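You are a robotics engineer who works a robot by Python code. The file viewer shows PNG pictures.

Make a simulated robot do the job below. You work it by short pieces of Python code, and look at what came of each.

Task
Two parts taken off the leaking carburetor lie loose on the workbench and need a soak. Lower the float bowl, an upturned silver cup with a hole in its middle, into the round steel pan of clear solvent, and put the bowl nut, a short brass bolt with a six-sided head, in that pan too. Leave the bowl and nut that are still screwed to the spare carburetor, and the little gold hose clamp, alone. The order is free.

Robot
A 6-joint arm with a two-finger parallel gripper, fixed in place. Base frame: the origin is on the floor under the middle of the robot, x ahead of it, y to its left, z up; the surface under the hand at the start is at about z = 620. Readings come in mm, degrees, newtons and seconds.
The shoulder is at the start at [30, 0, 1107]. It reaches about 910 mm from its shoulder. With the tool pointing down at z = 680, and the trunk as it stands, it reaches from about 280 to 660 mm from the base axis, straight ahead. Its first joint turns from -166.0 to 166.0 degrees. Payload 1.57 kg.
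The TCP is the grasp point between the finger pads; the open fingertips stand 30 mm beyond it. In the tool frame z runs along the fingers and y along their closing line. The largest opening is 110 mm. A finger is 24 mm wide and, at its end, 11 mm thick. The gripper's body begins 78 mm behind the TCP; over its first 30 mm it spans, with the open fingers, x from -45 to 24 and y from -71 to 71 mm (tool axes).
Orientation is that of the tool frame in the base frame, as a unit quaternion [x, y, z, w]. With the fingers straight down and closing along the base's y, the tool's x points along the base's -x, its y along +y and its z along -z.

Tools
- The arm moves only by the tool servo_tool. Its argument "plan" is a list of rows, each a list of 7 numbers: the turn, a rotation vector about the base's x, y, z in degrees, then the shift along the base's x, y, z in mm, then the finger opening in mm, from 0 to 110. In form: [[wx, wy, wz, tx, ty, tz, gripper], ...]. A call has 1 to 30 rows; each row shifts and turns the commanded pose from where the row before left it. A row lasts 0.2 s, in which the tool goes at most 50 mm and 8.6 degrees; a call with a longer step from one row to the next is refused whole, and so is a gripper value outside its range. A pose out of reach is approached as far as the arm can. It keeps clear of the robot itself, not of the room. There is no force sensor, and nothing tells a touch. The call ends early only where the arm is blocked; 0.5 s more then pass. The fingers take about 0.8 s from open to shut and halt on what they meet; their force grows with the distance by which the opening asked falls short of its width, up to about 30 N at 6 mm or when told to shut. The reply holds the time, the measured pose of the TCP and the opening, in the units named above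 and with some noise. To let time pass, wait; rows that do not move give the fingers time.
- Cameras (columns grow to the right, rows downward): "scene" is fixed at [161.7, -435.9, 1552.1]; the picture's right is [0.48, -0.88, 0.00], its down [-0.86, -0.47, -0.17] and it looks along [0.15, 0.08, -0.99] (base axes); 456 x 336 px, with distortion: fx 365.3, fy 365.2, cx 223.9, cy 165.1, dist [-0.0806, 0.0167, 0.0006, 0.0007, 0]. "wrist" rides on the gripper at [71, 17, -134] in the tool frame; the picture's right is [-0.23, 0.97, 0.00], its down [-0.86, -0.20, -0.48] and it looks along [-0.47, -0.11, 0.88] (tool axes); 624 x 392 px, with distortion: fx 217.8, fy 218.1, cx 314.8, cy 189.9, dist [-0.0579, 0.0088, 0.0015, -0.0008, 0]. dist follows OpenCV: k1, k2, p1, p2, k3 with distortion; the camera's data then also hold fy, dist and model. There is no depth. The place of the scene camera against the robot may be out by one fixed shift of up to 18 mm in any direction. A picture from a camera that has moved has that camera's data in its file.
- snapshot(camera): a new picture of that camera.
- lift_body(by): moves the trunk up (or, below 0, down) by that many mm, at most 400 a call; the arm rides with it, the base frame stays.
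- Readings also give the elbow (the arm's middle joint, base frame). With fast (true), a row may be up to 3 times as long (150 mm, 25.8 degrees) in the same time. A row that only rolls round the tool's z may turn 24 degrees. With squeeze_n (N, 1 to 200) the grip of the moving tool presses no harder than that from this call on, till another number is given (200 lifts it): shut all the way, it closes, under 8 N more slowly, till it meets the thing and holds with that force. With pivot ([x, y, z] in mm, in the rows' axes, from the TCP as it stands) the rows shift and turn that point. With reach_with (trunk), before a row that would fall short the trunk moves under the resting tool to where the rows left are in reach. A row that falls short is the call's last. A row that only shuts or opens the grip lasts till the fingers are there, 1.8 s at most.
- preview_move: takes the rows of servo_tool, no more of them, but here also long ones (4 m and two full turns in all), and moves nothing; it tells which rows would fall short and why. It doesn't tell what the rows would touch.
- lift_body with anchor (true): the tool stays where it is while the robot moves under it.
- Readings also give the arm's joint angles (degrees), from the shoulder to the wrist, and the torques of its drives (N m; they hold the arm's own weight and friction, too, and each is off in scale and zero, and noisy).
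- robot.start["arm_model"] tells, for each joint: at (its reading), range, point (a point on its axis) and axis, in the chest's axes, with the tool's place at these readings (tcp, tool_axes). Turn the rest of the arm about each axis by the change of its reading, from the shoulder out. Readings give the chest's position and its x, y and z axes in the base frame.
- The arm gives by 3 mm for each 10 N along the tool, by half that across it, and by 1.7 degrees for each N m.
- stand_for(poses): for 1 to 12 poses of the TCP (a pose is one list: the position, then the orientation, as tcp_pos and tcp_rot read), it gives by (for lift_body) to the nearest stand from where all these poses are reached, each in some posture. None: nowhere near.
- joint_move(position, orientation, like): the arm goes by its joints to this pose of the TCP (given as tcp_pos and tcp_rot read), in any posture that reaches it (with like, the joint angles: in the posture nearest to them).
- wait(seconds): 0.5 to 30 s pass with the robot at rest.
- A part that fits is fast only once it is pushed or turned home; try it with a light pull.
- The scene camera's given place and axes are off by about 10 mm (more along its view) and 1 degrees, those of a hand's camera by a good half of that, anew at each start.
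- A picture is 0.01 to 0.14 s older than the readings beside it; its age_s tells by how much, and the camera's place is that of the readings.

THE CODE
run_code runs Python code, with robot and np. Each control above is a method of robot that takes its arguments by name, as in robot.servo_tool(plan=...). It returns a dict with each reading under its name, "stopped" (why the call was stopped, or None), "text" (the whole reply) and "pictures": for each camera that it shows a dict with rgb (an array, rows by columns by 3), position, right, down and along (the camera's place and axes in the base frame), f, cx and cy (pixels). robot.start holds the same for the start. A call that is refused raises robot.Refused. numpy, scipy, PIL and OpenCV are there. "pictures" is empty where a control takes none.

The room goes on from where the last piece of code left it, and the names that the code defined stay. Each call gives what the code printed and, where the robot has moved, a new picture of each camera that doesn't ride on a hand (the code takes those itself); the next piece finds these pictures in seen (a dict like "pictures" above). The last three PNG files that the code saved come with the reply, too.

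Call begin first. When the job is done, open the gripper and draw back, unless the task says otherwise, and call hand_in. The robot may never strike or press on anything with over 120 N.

Request:
begin()

```text
The code runs in /workdir/runs/start0.
t: 0.0
tcp_pos: [169.8, -353.1, 936.6]
tcp_rot: [-0.001, 1.0, 0.0, 0.0]
grip_width: 110.3
joint angles: [68.3, 21.9, 0.0, 121.6, -11.0, 42.4, -79.3]
joint torques: [0.51, -12.67, -0.59, -6.04, -0.03, 0.03, 0.01]
elbow: [89.1, -149.8, 1412.7]
trunk travel left (down, up): [-100.0, 490.0]
chest position: [-1.5, -0.5, 1106.1]
chest axes: [[1.0, -0.0002, 0.0], [0.0002, 1.0, 0.0], [0.0, 0.0, 1.0]]
at 0 s; pictures: scene
```

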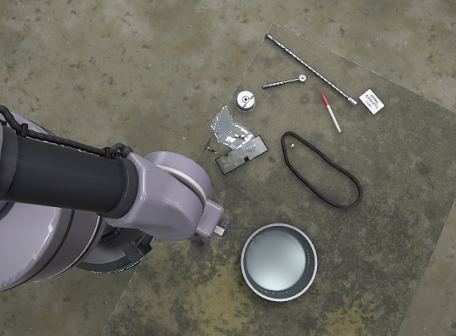

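```python
import cv2, os
from PIL import Image
print(robot.start.keys())
print(robot.start['arm_model'])
print(robot.start.get('text'))
s=robot.snapshot(camera='scene'); w=robot.snapshot(camera='wrist')
print({k:v for k,v in s['pictures']['scene'].items() if k!='rgb'})
print({k:v for k,v in w['pictures']['wrist'].items() if k!='rgb'})
def save(p,name,scale=2,crop=None):
    im=p['rgb'] if isinstance(p,dict) else p
    if crop: im=im[crop[1]:crop[3],crop[0]:crop[2]]
    im=cv2.resize(np.array(im),None,fx=scale,fy=scale,interpolation=cv2.INTER_CUBIC)
    Image.fromarray(im).save(name)
S0=s['pictures']['scene']
save(S0,'s.png',3); save(S0,'sc.png',7,(190,60,340,200)); save(w['pictures']['wrist'],'w.png',2)
```

```text
dict_keys(['stopped', 'text', 't', 'tcp_pos', 'tcp_rot', 'grip_width', 'joint angles', 'joint torques', 'elbow', 'trunk travel left (down, up)', 'chest position', 'chest axes', 'pictures', 'arm_model'])
{'at': [68.33, 21.87, 0.0, 121.63, -10.99, 42.41, -79.3], 'range': [[-164.0, 164.0], [-84.0, 118.0], [0.0, 0.0], [2.0, 147.0], [-164.0, 164.0], [-164.0, 164.0], [-172.0, 172.0]], 'point': [[30.0, 0.0, -161.9], [30.0, 0.0, 0.0], [44.2, -35.6, 95.6], [89.7, -150.3, 304.9], [122.8, -233.6, 245.1], [170.1, -352.7, 72.0], [170.1, -352.7, 2.0]], 'axis': [[0.0, 0.0, -1.0], [0.9293, 0.3692, 0.0], [0.0, 0.0, 0.0], [0.9293, 0.3692, 0.0], [0.2196, -0.5528, -0.8038], [0.8509, 0.1606, -0.5002], [-0.0001, 0.0, -1.0]], 'slides': [False, False, False, False, False, False, False], 'tcp': [170.1, -352.7, -171.0], 'tool_axes': [[-1.0, 0.0002, 0.0001], [0.0002, 1.0, 0.0], [-0.0001, 0.0, -1.0]]}
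t: 0.0
tcp_pos: [169.8, -353.1, 936.6]
tcp_rot: [-0.001, 1.0, 0.0, 0.0]
grip_width: 110.3
joint angles: [68.3, 21.9, 0.0, 121.6, -11.0, 42.4, -79.3]
joint torques: [0.51, -12.67, -0.59, -6.04, -0.03, 0.03, 0.01]
elbow: [89.1, -149.8, 1412.7]
trunk travel left (down, up): [-100.0, 490.0]
chest position: [-1.5, -0.5, 1106.1]
chest axes: [[1.0, -0.0002, 0.0], [0.0002, 1.0, 0.0], [0.0, 0.0, 1.0]]
{'position': array([ 161.7, -435.9, 1552.1]), 'right': array([ 0.4818, -0.8763,  0.    ]), 'down': array([-0.8633, -0.4747, -0.1717]), 'along': array([ 0.1504,  0.0827, -0.9852]), 'f': 365.3, 'cx': 223.9, 'cy': 165.1, 'fy': 365.2, 'dist': array([-0.0806,  0.0167,  0.0006,  0.0007,  0.    ]), 'model': 'radial', 'age_s': 0.113}
{'position': array([  99.6, -336.2, 1069. ]), 'right': array([0.2276, 0.9738, 0.    ]), 'down': array([ 0.8551, -0.1998,  0.4783]), 'along': array([ 0.4659, -0.1089, -0.8781]), 'f': 217.8, 'cx': 314.8, 'cy': 189.9, 'fy': 218.1, 'dist': array([-0.0579,  0.0088,  0.0015, -0.0008,  0.    ]), 'model': 'radial', 'age_s': 0.103}
at 0 s; pictures: s.png, sc.png, w.png
```

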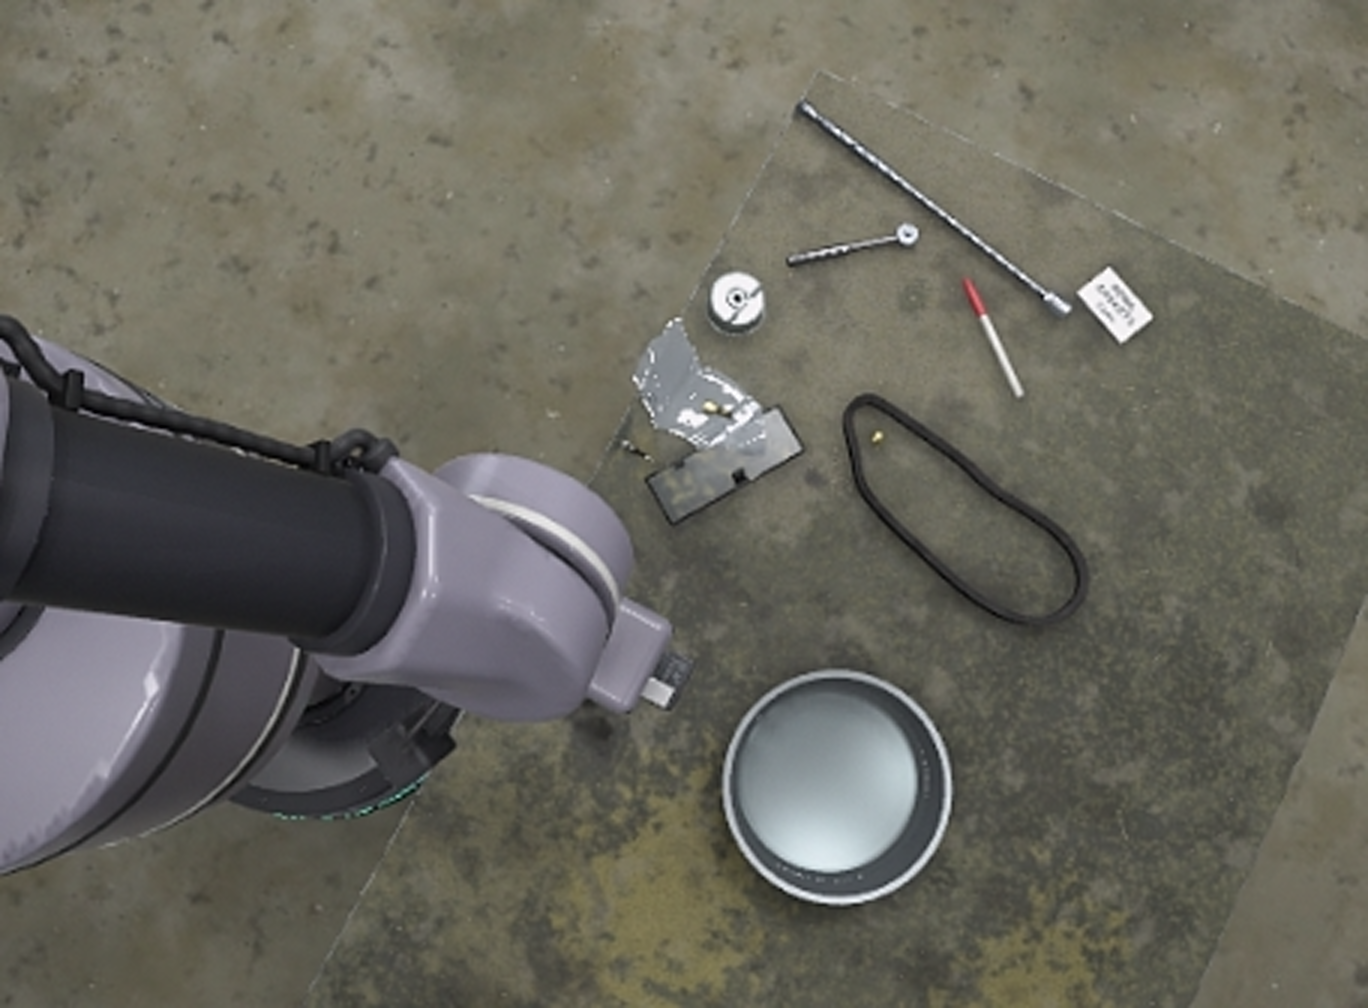

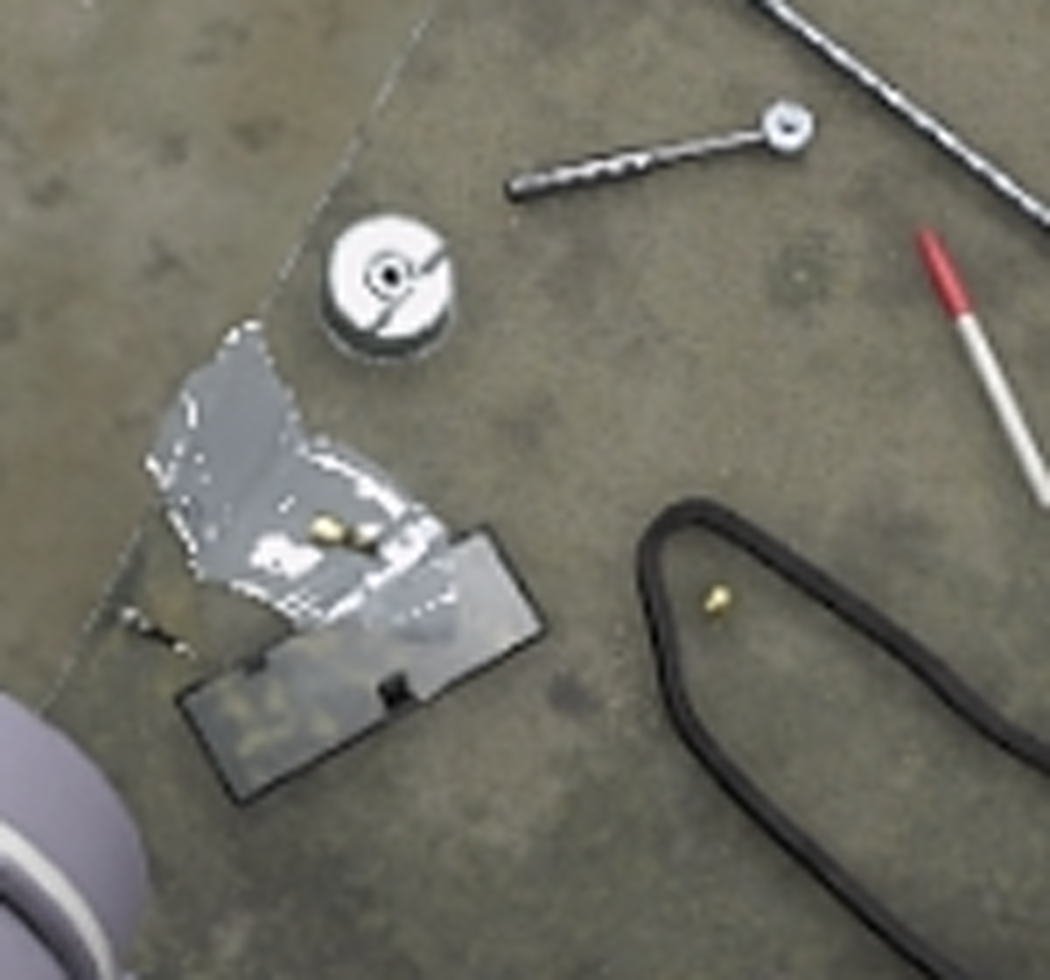

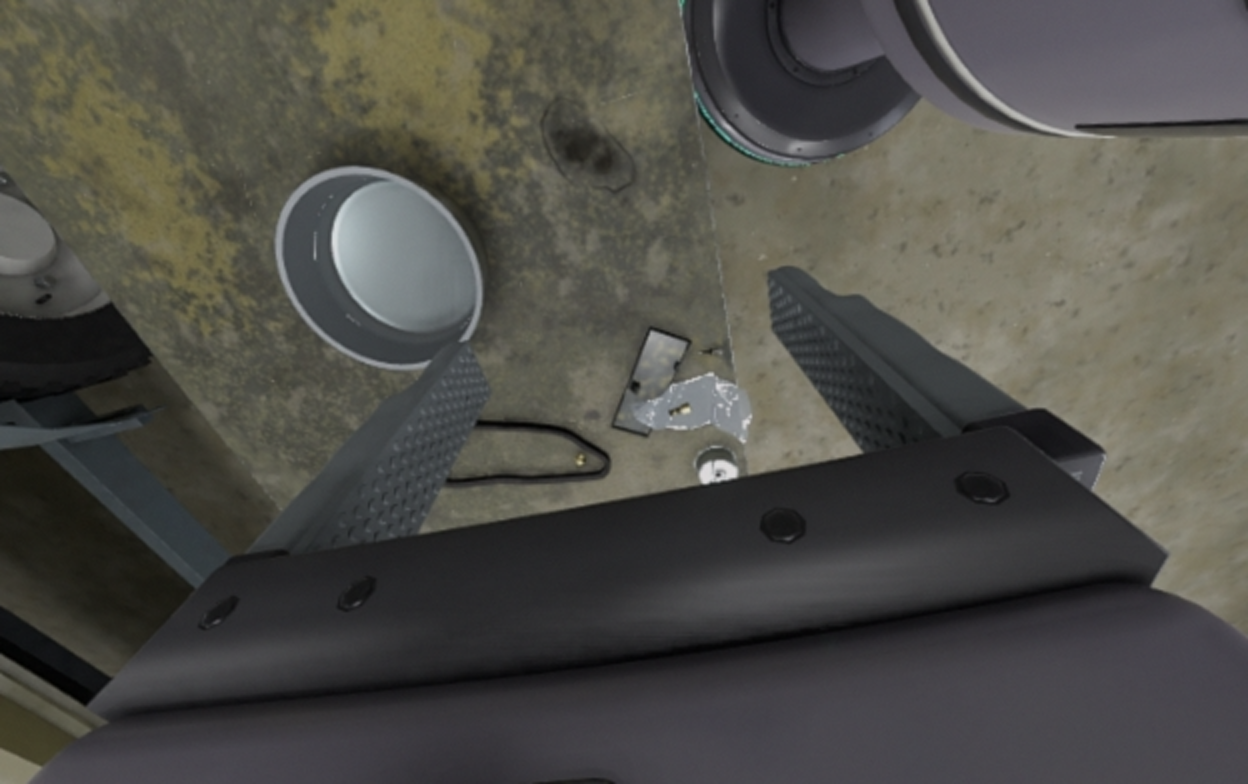

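```python
from scipy.spatial.transform import Rotation as R
def Kof(p): return np.array([[p['f'],0,p['cx']],[0,p.get('fy',p['f']),p['cy']],[0,0,1.]])
def ray(p,u,v):
    xy=cv2.undistortPoints(np.array([[[u,v]]],float),Kof(p),np.array(p['dist'],float))[0,0]
    d=xy[0]*np.array(p['right'])+xy[1]*np.array(p['down'])+np.array(p['along'])
    return np.array(p['position'],float),d/np.linalg.norm(d)
def onz(p,u,v,z):
    o,d=ray(p,u,v); return o+d*(z-o[2])/d[2]
def proj(p,X):
    X=np.atleast_2d(np.array(X,float))-np.array(p['position'])
    M=np.array([p['right'],p['down'],p['along']])
    c=X@M.T
    return cv2.projectPoints(c,np.zeros(3),np.zeros(3),Kof(p),np.array(p['dist'],float))[0][:,0]
def tri(obs):
    A=np.zeros((3,3));b=np.zeros(3);rs=[]
    for p,u,v in obs:
        o,d=ray(p,u,v);M=np.eye(3)-np.outer(d,d);A+=M;b+=M@o;rs.append((o,M))
    X=np.linalg.solve(A,b)
    return X,[round(float(np.linalg.norm(M@(X-o))),1) for o,M in rs]
np.set_printoptions(precision=1,suppress=True)
W0=w['pictures']['wrist']
for n,a,b in [('bowl',(245.7,99.3),(718/2,470/2)),('bolt',(237,135.5),(683/2,409/2)),('gold',(292.4,145.6),(580/2,461/2)),('screw',(212,150),(711/2,351/2)),('panrim',(279,262.5),(379/2,267/2))]:
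    print(n,onz(S0,*a,620),onz(W0,*b,620),tri([(S0,*a),(W0,*b)]))
for a in [(241,262),(317,262),(279,223),(279,302)]: print(onz(S0,*a,700))
for a in [(273,24),(455,113),(455,200),(400,335),(103,333)]: print(onz(S0,*a,620))
```

```text
bowl [ 489.2 -322.5  620. ] [ 497.3 -308.4  620. ] (array([ 487.1, -316.3,  629.4]), [7.4, 7.4])
bolt [ 389.8 -349.8  620. ] [ 392.1 -337.7  620. ] (array([ 392.2, -343.5,  616.8]), [6.1, 6.1])
gold [ 436. -490.  620.] [ 440.7 -482.6  620. ] (array([ 438.3, -486.3,  619.9]), [4.4, 4.4])
screw [ 324.1 -311.2  620. ] [ 322.6 -293.3  620. ] (array([ 327.7, -300.7,  606.4]), [8.7, 8.7])
panrim [ 154.2 -596.6  620. ] [ 146.6 -617.1  620. ] (array([ 148.6, -591.6,  658.1]), [6.1, 6.1])
[ 114.4 -506.3  700. ]
[ 197.3 -659.   700. ]
[ 234.1 -541.4  700. ]
[  77.6 -623.4  700. ]
[ 724.5 -284.2  620. ]
[ 737.2 -843.4  620. ]
[ 515.  -934.2  620. ]
[ 140.1 -944.3  620. ]
[-205.7 -298.9  620. ]
at 0 s; pictures: none, as the robot has not moved
```

```python
cur={'pos':np.array(robot.start['tcp_pos'],float),'rot':R.from_quat(robot.start['tcp_rot']),'grip':110.}
DOWN=R.from_quat([0,1,0,0])
last=robot.start
def ori(yaw=0,tilt=0):
    # yaw about base z; tilt about tool y
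    return R.from_euler('z',yaw,degrees=True)*DOWN*R.from_euler('y',tilt,degrees=True)
def rows_to(pos,rot,grip,step,astep):
    dp=np.array(pos,float)-cur['pos']; dr=(rot*cur['rot'].inv()).as_rotvec(degrees=True)
    n=int(max(1,np.ceil(np.linalg.norm(dp)/step),np.ceil(np.linalg.norm(dr)/astep)))
    return [list(map(float,dr/n))+list(map(float,dp/n))+[float(grip)] for _ in range(n)]
def show(r):
    print('t',r['t'],'pos',r['tcp_pos'],'rot',r['tcp_rot'],'grip',r['grip_width'],'stopped',r['stopped'],'\n  q',r['joint angles'],'tq',r['joint torques'])
def goto(pos=None,rot=None,grip=None,step=35,astep=7,verbose=True,**kw):
    global last
    pos=cur['pos'] if pos is None else np.array(pos,float)
    rot=cur['rot'] if rot is None else rot
    grip=cur['grip'] if grip is None else grip
    rows=rows_to(pos,rot,grip,step,astep)
    for i in range(0,len(rows),30):
        r=robot.servo_tool(plan=rows[i:i+30],**kw); last=r
        if r['stopped']: break
    cur['grip']=grip
    err=np.linalg.norm(np.array(r['tcp_pos'])-pos)
    if r['stopped'] or err>6:
        print('!!',r['text']); cur['pos']=np.array(r['tcp_pos'],float); cur['rot']=R.from_quat(r['tcp_rot'])
    else:
        cur['pos']=pos.copy(); cur['rot']=rot
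    if verbose: show(r)
    return r
def wsnap():
    return robot.snapshot(camera='wrist')['pictures']['wrist']
print(robot.preview_move(plan=[[0,0,0,260,0,-110,110]])['text'])
r=goto([430,-353,830],ori(0))
print(r['text'])
W1=wsnap(); save(W1,'w.png',2)
```

```text
every row is in reach
t 2.3 pos [429.5, -352.8, 827.5] rot [0.0, 1.0, 0.001, -0.003] grip 110.3 stopped None 
  q [41.4, 53.1, 0.0, 85.4, -12.9, 48.5, -53.9] tq [0.54, -19.47, -0.69, -6.54, -0.06, 0.15, -0.05]
t: 2.3
tcp_pos: [429.5, -352.8, 827.5]
tcp_rot: [0.0, 1.0, 0.001, -0.003]
grip_width: 110.3
joint angles: [41.4, 53.1, 0.0, 85.4, -12.9, 48.5, -53.9]
joint torques: [0.54, -19.47, -0.69, -6.54, -0.06, 0.15, -0.05]
elbow: [252.7, -194.2, 1283.0]
joints allow a turn about the tool's z of: [220.0, -120.0]
trunk travel left (down, up): [-100.0, 490.0]
chest position: [-1.9, -0.3, 1106.1]
chest axes: [[1.0, 0.0, 0.0004], [0.0, 1.0, -0.0001], [-0.0004, 0.0001, 1.0]]
at 2 s; pictures: scene, w.png
```

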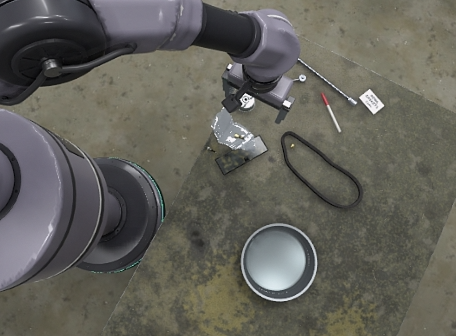

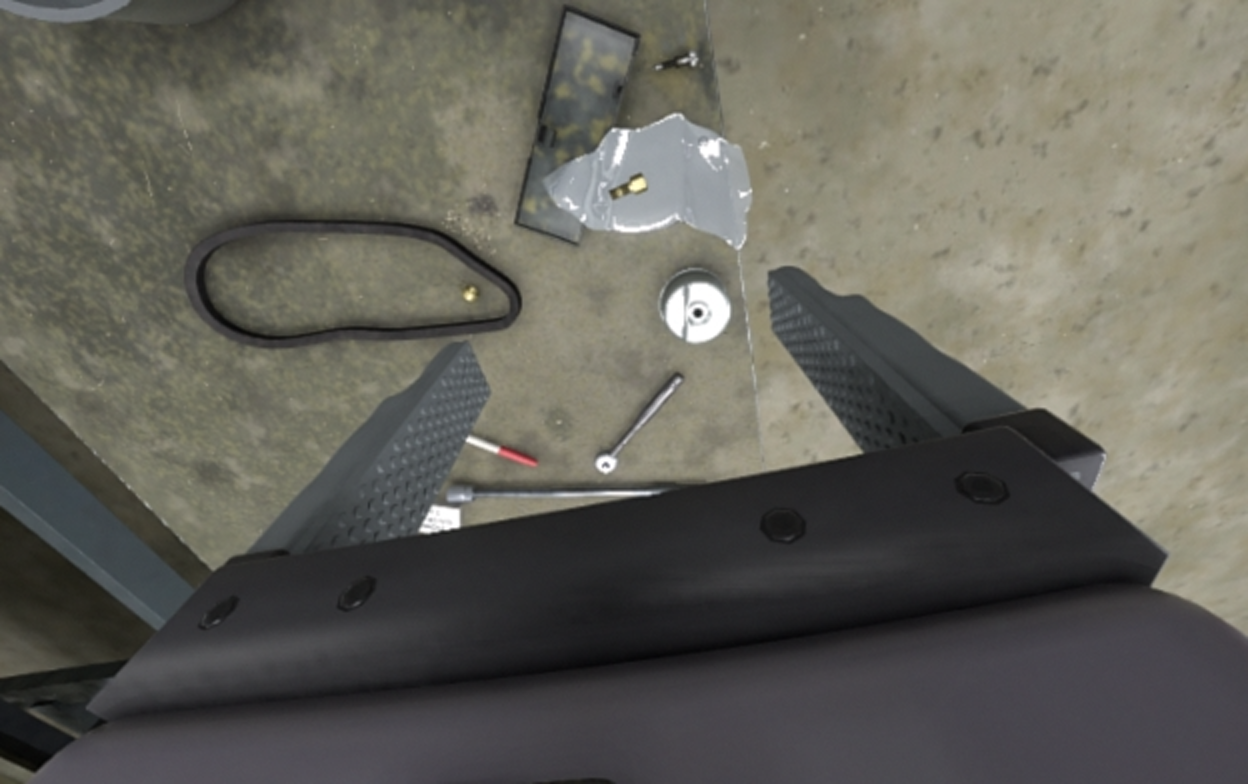

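```python
r=goto([410,-353,720],ori(0))
W2=wsnap(); save(W2,'w.png',2); save(W2,'wc.png',6,(240,60,420,230))
r=goto([440,-490,720],ori(0))
W3=wsnap(); save(W3,'wc2.png',6,(240,80,420,250))
```

```text
t 3.6 pos [409.4, -352.9, 719.1] rot [0.0, 1.0, 0.002, -0.002] grip 110.3 stopped None 
  q [42.9, 65.4, 0.0, 84.1, -9.1, 35.5, -51.9] tq [0.53, -20.5, -0.31, -5.08, 0.09, 0.0, -0.07]
t 5.1 pos [440.1, -489.9, 720.9] rot [0.0, 1.0, 0.002, -0.002] grip 110.3 stopped None 
  q [50.0, 87.9, 0.0, 30.6, -20.1, 72.6, -70.1] tq [-0.36, -22.96, -0.46, -7.52, 0.04, 0.13, 0.0]
at 5 s; pictures: scene, w.png, wc.png, wc2.png
```

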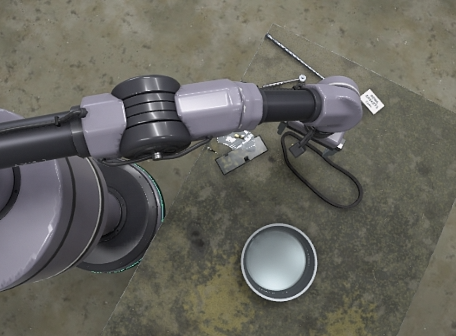

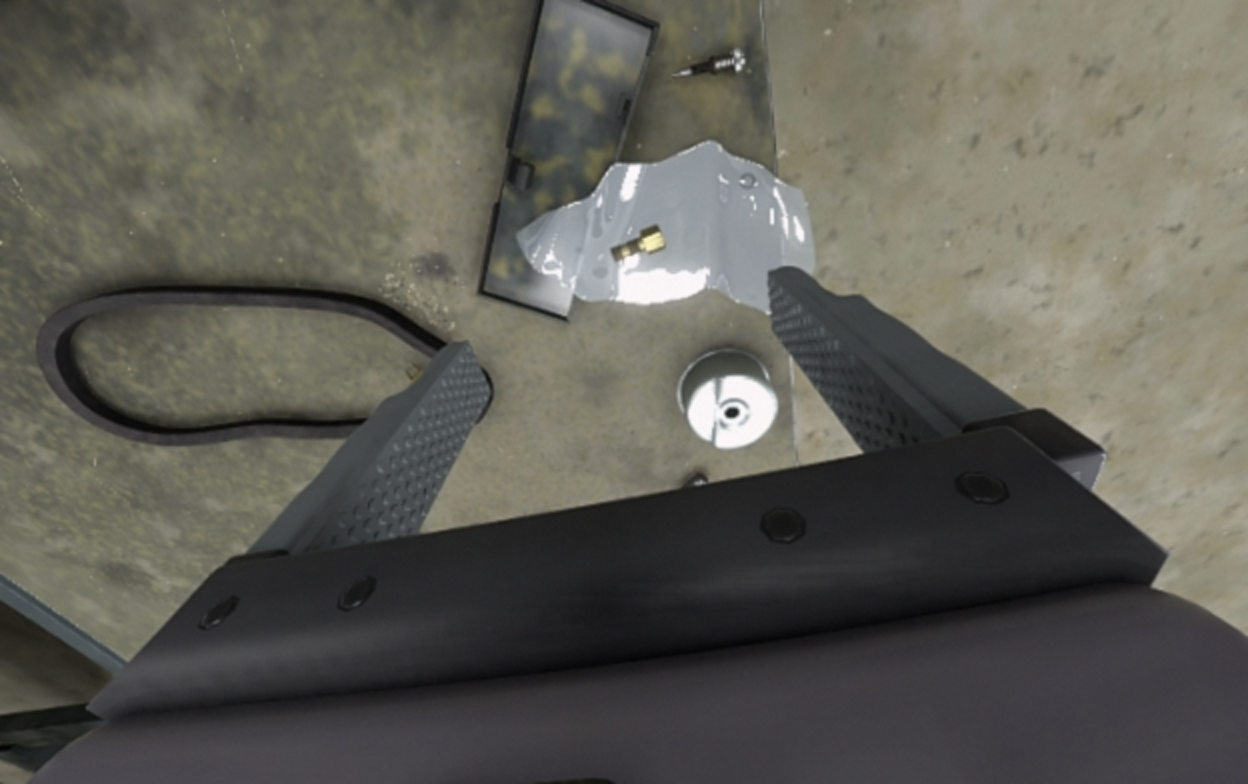

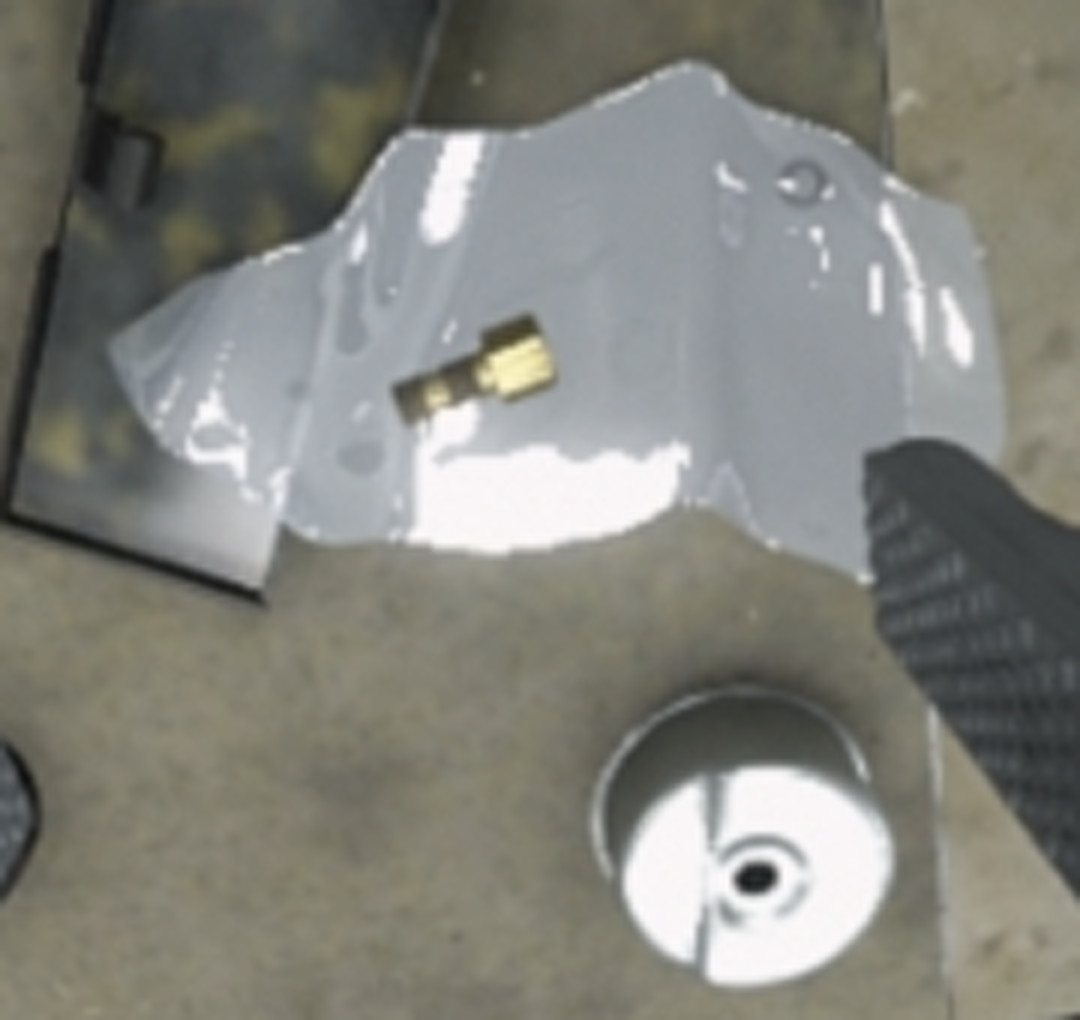

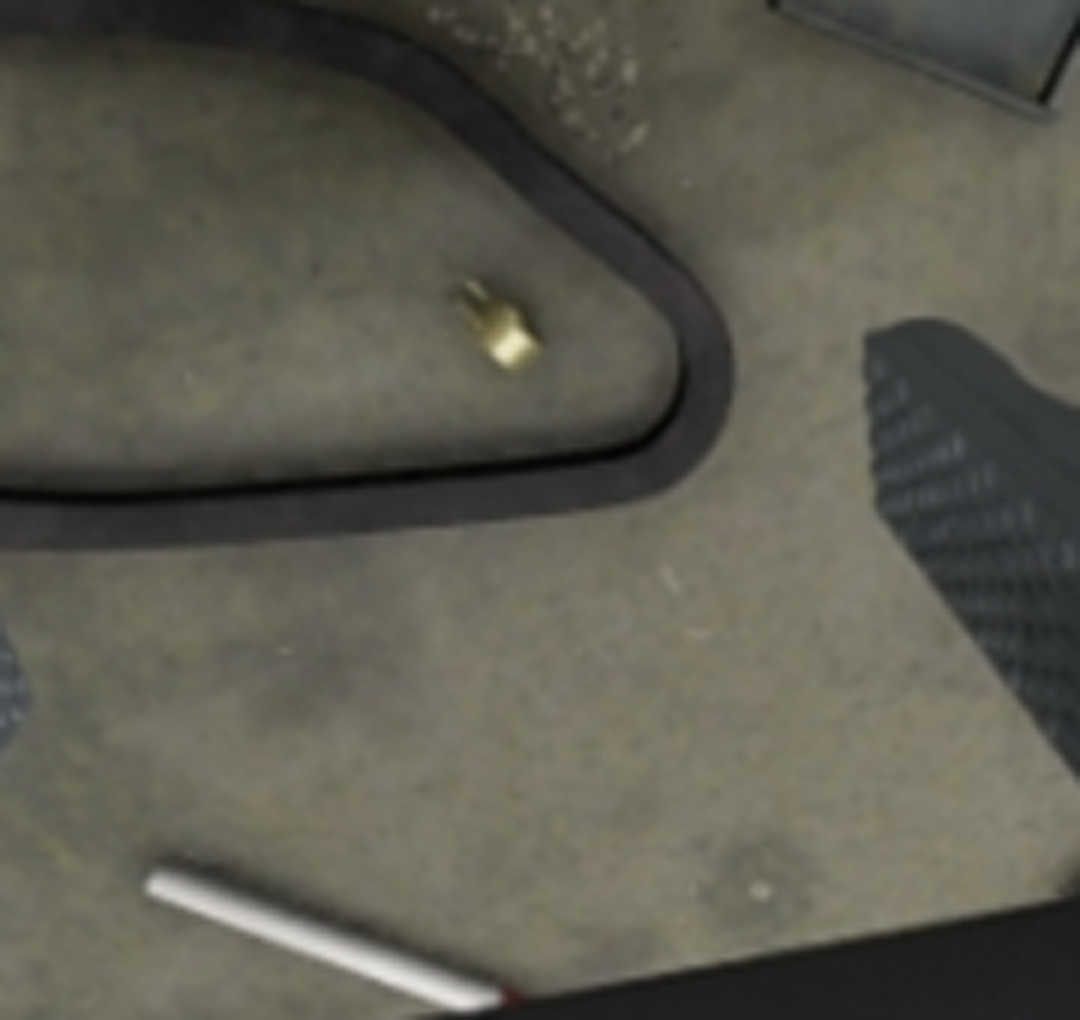

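```python
views=[]
def wview():
    robot.wait(seconds=0.5)
    r=robot.snapshot(camera='wrist'); p=r['pictures']['wrist']
    p['tcp']=np.array(r.get('tcp_pos',last['tcp_pos']),float); p['q']=np.array(r.get('tcp_rot',last['tcp_rot']),float)
    views.append(p); return p
ims=[]
for pos,yaw in [([430,-420,760],0),([470,-330,740],0),([420,-340,740],-45),([420,-370,740],-90),([440,-340,740],45),([420,-340,740],90)]:
    goto(pos,ori(yaw),astep=8)
    p=wview(); ims.append(p['rgb'])
print(robot.snapshot(camera='wrist').keys())
Image.fromarray(np.vstack([np.hstack(ims[0:2]),np.hstack(ims[2:4]),np.hstack(ims[4:6])])).save('m.png')
```

```text
t 6.1 pos [429.2, -418.9, 761.7] rot [-0.001, 1.0, -0.002, 0.001] grip 110.3 stopped None 
  q [46.3, 67.2, 0.0, 68.4, -13.6, 51.3, -59.7] tq [0.88, -21.02, -0.54, -6.1, -0.09, 0.02, 0.03]
t 7.5 pos [469.1, -329.2, 738.5] rot [0.0, 1.0, -0.002, -0.001] grip 110.3 stopped None 
  q [36.8, 65.9, 0.0, 77.1, -11.5, 42.9, -47.6] tq [0.09, -20.88, -0.29, -5.86, -0.03, 0.14, 0.0]
t 9.8 pos [421.0, -340.3, 738.8] rot [0.384, 0.923, 0.0, 0.0] grip 110.3 stopped None 
  q [41.0, 62.5, 0.0, 86.1, -9.3, 36.5, -5.2] tq [0.57, -20.25, -0.11, -5.12, 0.05, 0.09, -0.03]
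t 11.9 pos [420.5, -369.9, 738.1] rot [0.709, 0.705, 0.0, -0.001] grip 110.3 stopped None 
  q [43.5, 64.9, 0.0, 79.9, -10.6, 41.0, 36.2] tq [0.27, -20.44, -0.32, -5.52, 0.04, 0.03, -0.01]
t 16.1 pos [441.3, -339.3, 739.7] rot [-0.383, 0.924, 0.002, 0.001] grip 110.3 stopped None 
  q [39.6, 64.1, 0.0, 81.7, -9.9, 39.7, -95.1] tq [-0.01, -20.76, -0.48, -5.42, -0.03, 0.01, -0.01]
t 18.1 pos [419.9, -339.8, 739.0] rot [0.707, -0.707, -0.002, -0.003] grip 110.3 stopped None 
  q [41.1, 62.5, 0.0, 86.0, -9.0, 36.7, -141.0] tq [0.25, -19.53, -0.57, -5.58, -0.1, 0.13, -0.01]
dict_keys(['stopped', 'text', 'taken', 'pictures'])
at 19 s; pictures: scene, m.png
```

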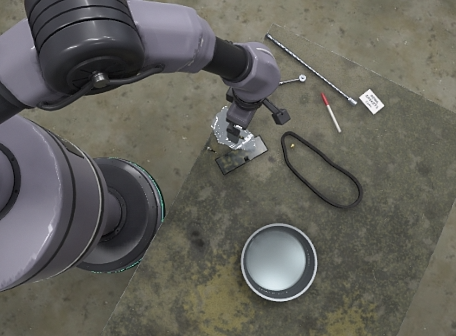

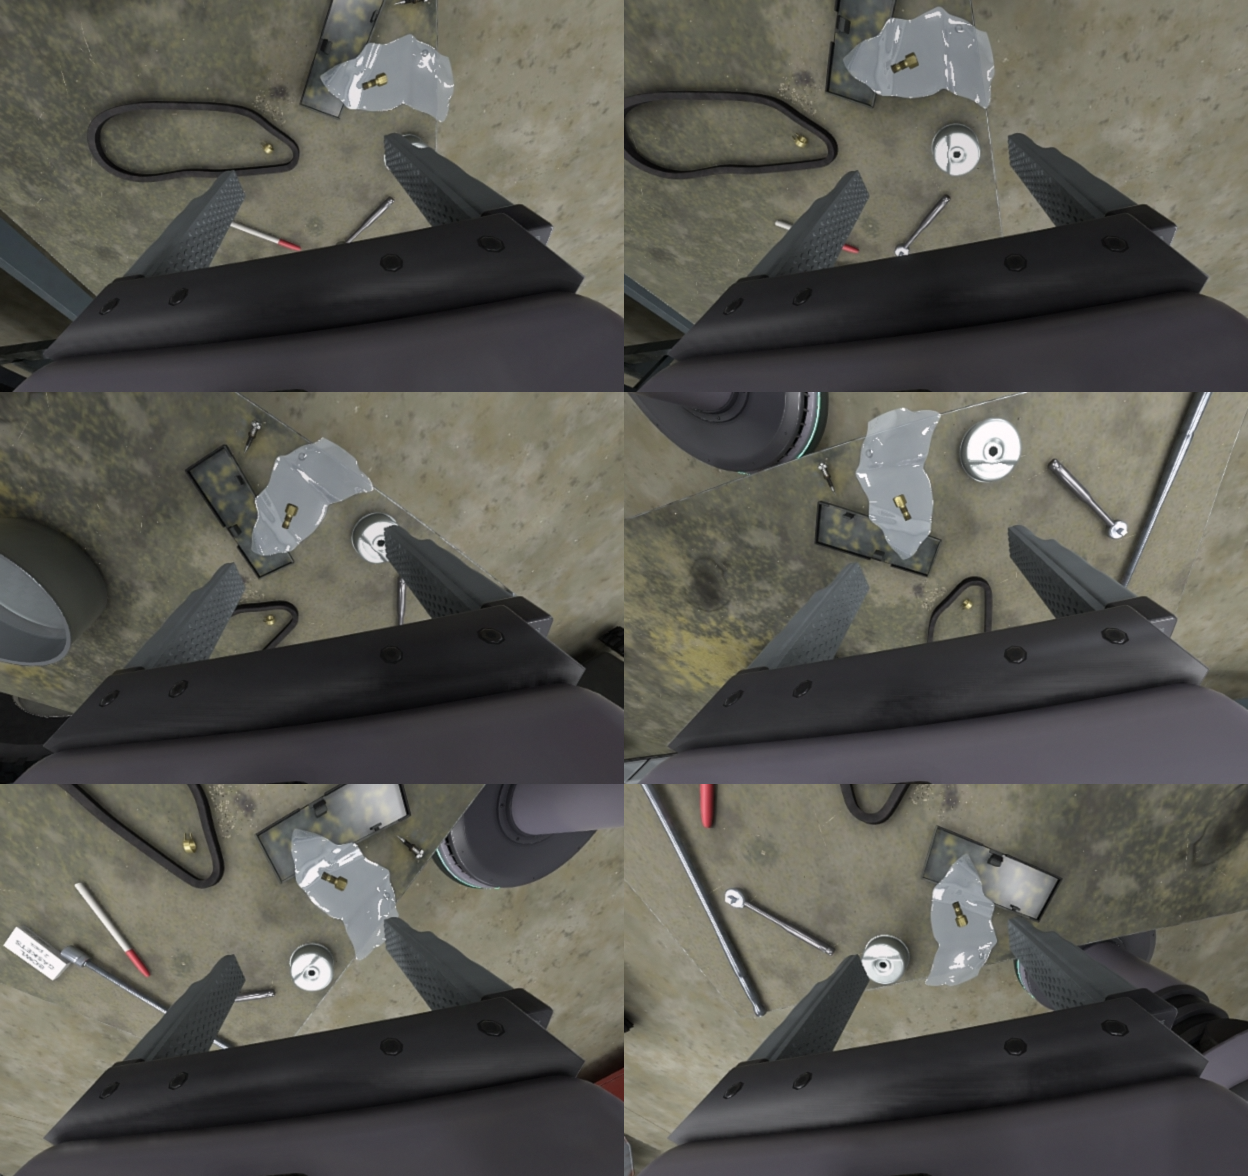

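```python
from scipy.optimize import least_squares
def ortho(p,z,x0,x1,y0,y1,res=0.5):
    xs=np.arange(x0,x1,res); ys=np.arange(y0,y1,res)
    # image: rows = x, cols = y  (as the wrist at yaw 0 sees it)
    XX,YY=np.meshgrid(xs,ys,indexing='ij')
    P=np.stack([XX.ravel(),YY.ravel(),np.full(XX.size,z)],1)
    c=(P-np.array(p['position']))@np.array([p['right'],p['down'],p['along']]).T
    x=c[:,0]/c[:,2];y=c[:,1]/c[:,2];k1,k2,p1,p2,k3=p['dist'];r2=x*x+y*y
    f=1+k1*r2+k2*r2*r2
    u=p['f']*(x*f+2*p1*x*y+p2*(r2+2*x*x))+p['cx']; v=p['fy']*(y*f+p1*(r2+2*y*y)+2*p2*x*y)+p['cy']
    u[c[:,2]<=0]=-10
    u=u.reshape(XX.shape).astype(np.float32); v=v.reshape(XX.shape).astype(np.float32)
    return cv2.remap(np.array(p['rgb']),u,v,cv2.INTER_CUBIC),u,v
gm=np.full((392,624),255,np.uint8)
cv2.fillPoly(gm,[np.array([(0,392),(40,345),(110,272),(185,195),(228,165),(245,170),(252,198),(222,255),(420,220),(380,168),(380,128),(405,128),(440,143),(505,200),(530,200),(560,225),(590,275),(624,300),(624,392)])],0)
allv=[W1,W2,W3]+views
sift=cv2.SIFT_create(contrastThreshold=0.008)
feats=[]
X0,X1,Y0,Y1=250,700,-650,-290
for p in allv:
    im,u,v=ortho(p,620,X0,X1,Y0,Y1,0.7)
    m=cv2.erode(cv2.remap(gm,u,v,cv2.INTER_NEAREST),np.ones((15,15),np.uint8))
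    k,d=sift.detectAndCompute(cv2.cvtColor(im,cv2.COLOR_RGB2GRAY),m)
    pts=np.array([q.pt for q in k],np.float32)
    uv=np.stack([cv2.remap(u,pts[:,0:1],pts[:,1:2],cv2.INTER_LINEAR)[:,0],cv2.remap(v,pts[:,0:1],pts[:,1:2],cv2.INTER_LINEAR)[:,0]],1)
    feats.append((pts,d,uv))
bf=cv2.BFMatcher(); M=[]
for i in range(len(allv)):
    for j in range(i+1,len(allv)):
        ms=bf.knnMatch(feats[i][1],feats[j][1],k=2)
        g=[(a.queryIdx,a.trainIdx) for a,b in ms if a.distance<0.75*b.distance and np.linalg.norm(feats[i][0][a.queryIdx]-feats[j][0][a.trainIdx])<30]
        if len(g)<6: continue
        g=np.array(g)
        H,inl=cv2.findHomography(feats[i][0][g[:,0]],feats[j][0][g[:,1]],cv2.RANSAC,1.5)
        g=g[inl[:,0]>0]
        if len(g)>=10: M.append((i,j,feats[i][2][g[:,0]],feats[j][2][g[:,1]]))
        print(i,j,len(g),end='; ')
def und(p,uv): 
    xy=cv2.undistortPoints(np.array(uv,float).reshape(-1,1,2),Kof(p),np.array(p['dist'],float))[:,0]
    return np.c_[xy,np.ones(len(xy))]
MM=[(i,j,und(allv[i],a),und(allv[j],b)) for i,j,a,b in M]
def corr(p,c,e=None):
    Rm=np.array([p['right'],p['down'],p['along']]).T
    pos=np.array(p['position'])+Rm@c[:3]; Rm=Rm@R.from_rotvec(c[3:6],degrees=True).as_matrix()
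    if e is not None:
        pos=pos+e[:3]; Rm=R.from_rotvec(e[3:],degrees=True).as_matrix()@Rm
    q=dict(p); q.update(position=pos,right=Rm[:,0],down=Rm[:,1],along=Rm[:,2]); return q
def plane(q,d,z):
    D=d@np.array([q['right'],q['down'],q['along']]); return q['position'][:2]+D[:,:2]*((z-q['position'][2])/D[:,2:3])
def res(x):
    E=x[7:].reshape(-1,6)
    qs=[corr(p,x,E[k]) for k,p in enumerate(allv)]
    out=[(plane(qs[i],a,x[6])-plane(qs[j],b,x[6])).ravel()/0.6 for i,j,a,b in MM]
    out+= [x[:3]/5,x[3:6]/0.6,(E[:,:3]/0.3).ravel(),(E[:,3:]/0.07).ravel()]
    return np.concatenate(out)
x0=np.zeros(7+6*len(allv)); x0[6]=620
sol=least_squares(res,x0,loss='soft_l1')
np.set_printoptions(precision=2,suppress=True)
print('\n',sol.x[:7],np.sqrt(np.mean(res(x0)**2)),np.median(np.abs(res(sol.x))))
print(np.sqrt(np.diag(np.linalg.inv(sol.jac.T@sol.jac)))[:7]); print(sol.x[7:].reshape(-1,6))
```

```text
0 1 502; 0 2 120; 0 3 391; 0 4 327; 0 5 200; 0 6 164; 0 7 137; 0 8 125; 1 2 124; 1 3 355; 1 4 329; 1 5 206; 1 6 144; 1 7 107; 1 8 89; 2 3 173; 2 4 144; 2 5 13; 2 6 17; 2 7 105; 3 4 280; 3 5 105; 3 6 92; 3 7 138; 3 8 108; 4 5 111; 4 6 163; 4 7 192; 4 8 94; 5 6 131; 5 7 49; 5 8 74; 6 7 58; 6 8 15; 7 8 178; 
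 [  0.51  26.7    2.28  -0.48   1.05  -1.11 710.67] 11.35041831586374 0.20020653625635987
[0.38 3.46 5.75 0.04 0.19 0.34 9.23]
[[  0.06  -0.12 -25.55   0.06   0.11  -0.03]
 [  5.97  -0.07   5.17   0.    -0.04   0.05]
 [ -0.3   37.05   4.17   0.08  -0.02  -0.02]
 [  1.14  17.91  -6.66  -0.04  -0.07  -0.06]
 [-12.    -6.77   0.43  -0.05   0.08   0.09]
 [  2.41  -5.71  -1.07  -0.04  -0.01  -0.  ]
 [ -0.14   2.61   1.54  -0.03  -0.01  -0.  ]
 [ -3.48  -1.67  -0.04  -0.01   0.05  -0.03]
 [ -0.01   0.22  -0.3   -0.01  -0.06   0.05]]
at 19 s; pictures: none, as the robot has not moved
```

```python
def topix(q,P,z):
    c=(np.c_[P,np.full(len(P),z)]-q['position'])@np.array([q['right'],q['down'],q['along']]).T
    return c[:,:2]/c[:,2:3]
def res(x):
    E=x[7:].reshape(-1,6)
    qs=[corr(p,x,E[k]) for k,p in enumerate(allv)]
    out=[]
    for i,j,a,b in MM:
        e=(topix(qs[j],plane(qs[i],a,x[6]),x[6])-b[:,:2]).ravel()*218/0.5
        e=np.sign(e)*np.sqrt(2*(np.sqrt(1+e*e)-1))
        out.append(e*0.5)
    out+= [x[:3]/5,x[3:6]/0.6,(E[:,:3]/0.4).ravel(),(E[:,3:]/0.1).ravel()]
    return np.concatenate(out)
sol=least_squares(res,x0,x_scale='jac')
print('\n',sol.x[:7],np.sqrt(np.mean(res(x0)**2)),np.median(np.abs(res(sol.x))))
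print(np.sqrt(np.diag(np.linalg.inv(sol.jac.T@sol.jac)))[:7]); print(sol.x[7:].reshape(-1,6))
CAL=sol.x[:6].copy(); ZB=sol.x[6]
QS=[corr(p,CAL,sol.x[7:].reshape(-1,6)[k]) for k,p in enumerate(allv)]
ims=[cv2.resize(ortho(q,ZB+5,330,540,-400,-270,0.35)[0],None,fx=1,fy=1) for q in [QS[i] for i in (1,3,4,5,6,7,8,0)]]
Image.fromarray(np.vstack([np.hstack(ims[:4]),np.hstack(ims[4:])])).save('m.png')
```

```text
[  2.61   8.83   4.45  -0.44   0.34   0.13 633.96] 1.975664112121735 0.16027511937678218
[0.29 2.4  4.38 0.05 0.09 0.15 5.03]
[[ 0.02  0.19 -0.58  0.07  0.12 -0.04]
 [ 0.45  0.39 -0.07  0.01 -0.05  0.04]
 [ 0.2  -0.71 -0.63 -0.02 -0.03 -0.02]
 [-0.02 -0.22 -0.15 -0.06 -0.05 -0.07]
 [-0.94 -0.56  0.75 -0.07  0.1   0.08]
 [ 0.68 -0.03 -0.74 -0.02 -0.06  0.  ]
 [ 0.05  0.52  1.42 -0.07 -0.02  0.01]
 [-0.11 -0.03  0.16 -0.01  0.06 -0.04]
 [-0.34  0.46 -0.16  0.03 -0.    0.04]]
at 19 s; pictures: m.png
```

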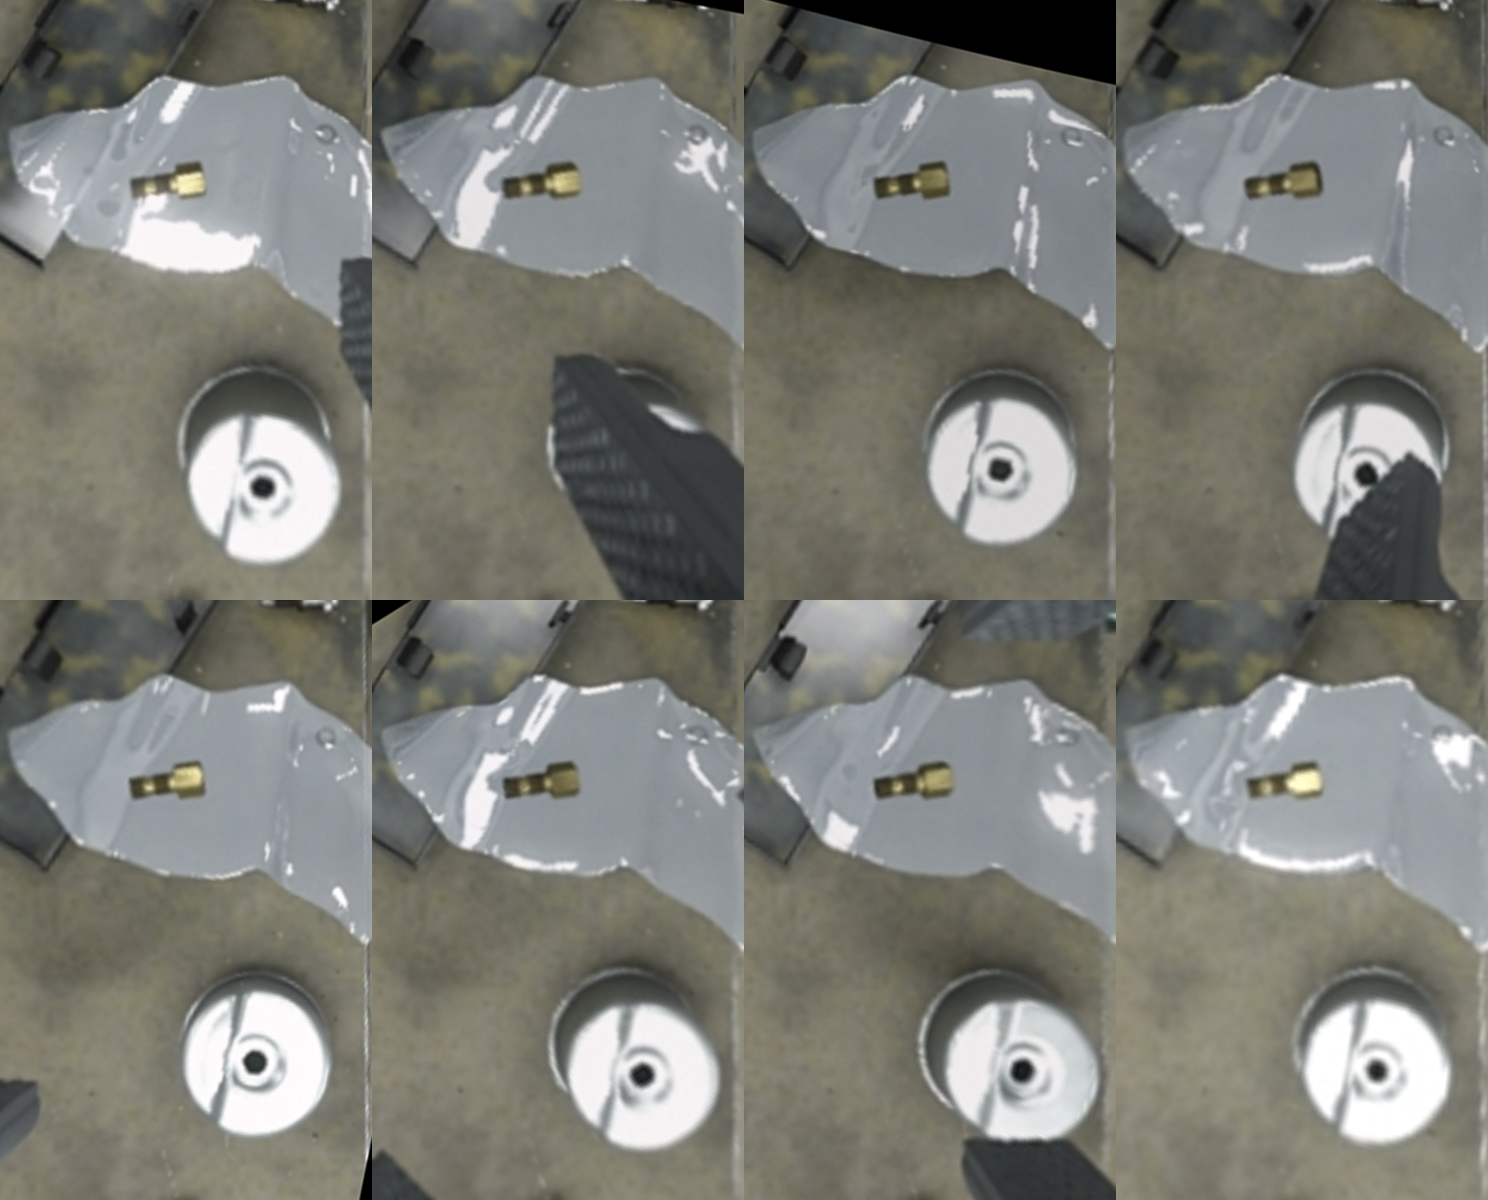

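```python
n0=len(views); ims=[]
def orx(yaw,ty,tx): return ori(yaw,ty)*R.from_euler('x',tx,degrees=True)
for pos,rot in [([400,-360,730],orx(45,25,0)),([400,-380,730],orx(0,28,0)),([380,-380,730],orx(0,-15,0)),([400,-400,740],orx(0,10,25)),([400,-380,740],orx(0,10,-25)),([400,-380,730],orx(-70,25,0)),([330,-450,730],orx(0,0,0))]:
    pv=robot.preview_move(plan=rows_to(pos,rot,110,35,8))['text']
    print(pv)
    if 'every row' not in pv: continue
    goto(pos,rot,astep=8)
    p=wview(); ims.append(p['rgb'])
while len(ims)<8: ims.append(ims[0]*0)
Image.fromarray(np.vstack([np.hstack(ims[k:k+2]) for k in (0,2,4,6)])).save('m.png')
```

```text
every row is in reach
t 20.5 pos [400.3, -361.4, 730.7] rot [-0.371, 0.903, -0.083, -0.2] grip 110.3 stopped None 
  q [33.0, 68.0, 0.0, 80.5, -50.1, 50.5, -61.2] tq [0.02, -19.87, -0.31, -5.23, -0.33, 0.22, 0.01]
every row is in reach
t 22.5 pos [399.9, -379.8, 729.4] rot [0.001, 0.97, 0.001, -0.241] grip 110.3 stopped None 
  q [38.1, 82.9, 0.0, 45.8, -43.6, 89.0, -56.0] tq [0.33, -21.96, -0.32, -6.59, -0.35, 0.31, 0.02]
every row is in reach
t 24.6 pos [380.7, -377.6, 728.7] rot [0.001, 0.992, -0.002, 0.128] grip 110.3 stopped None 
  q [52.7, 61.0, 0.0, 95.9, 35.3, 20.8, -96.0] tq [1.12, -18.97, -0.15, -4.75, 0.05, 0.05, 0.07]
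every row is in reach
t 26.4 pos [400.0, -398.9, 740.1] rot [-0.018, 0.974, -0.211, -0.083] grip 110.3 stopped None 
  q [36.3, 64.6, 0.0, 87.7, -63.5, 36.8, 0.0] tq [-0.19, -19.43, -0.39, -5.37, -0.21, 0.25, -0.09]
every row is in reach
t 28.8 pos [402.3, -378.5, 741.0] rot [0.02, 0.973, 0.212, -0.085] grip 110.3 stopped None 
  q [49.5, 85.5, 0.0, 36.8, -21.9, 99.7, -80.9] tq [0.59, -22.2, -0.54, -6.73, 0.09, 0.53, -0.01]
every row is in reach
t 31.6 pos [401.4, -380.3, 728.9] rot [0.561, 0.799, 0.124, -0.178] grip 110.3 stopped None 
  q [49.5, 84.8, 0.0, 40.3, -19.6, 94.1, -11.1] tq [0.83, -21.97, -0.17, -7.02, 0.17, 0.52, -0.01]
every row is in reach
t 34.5 pos [330.1, -450.6, 730.8] rot [-0.001, 1.0, -0.002, 0.001] grip 110.3 stopped None 
  q [56.3, 66.3, 0.0, 78.7, -10.5, 40.4, -66.8] tq [-0.14, -20.22, -0.41, -6.12, -0.06, -0.04, 0.0]
at 35 s; pictures: scene, m.png
```

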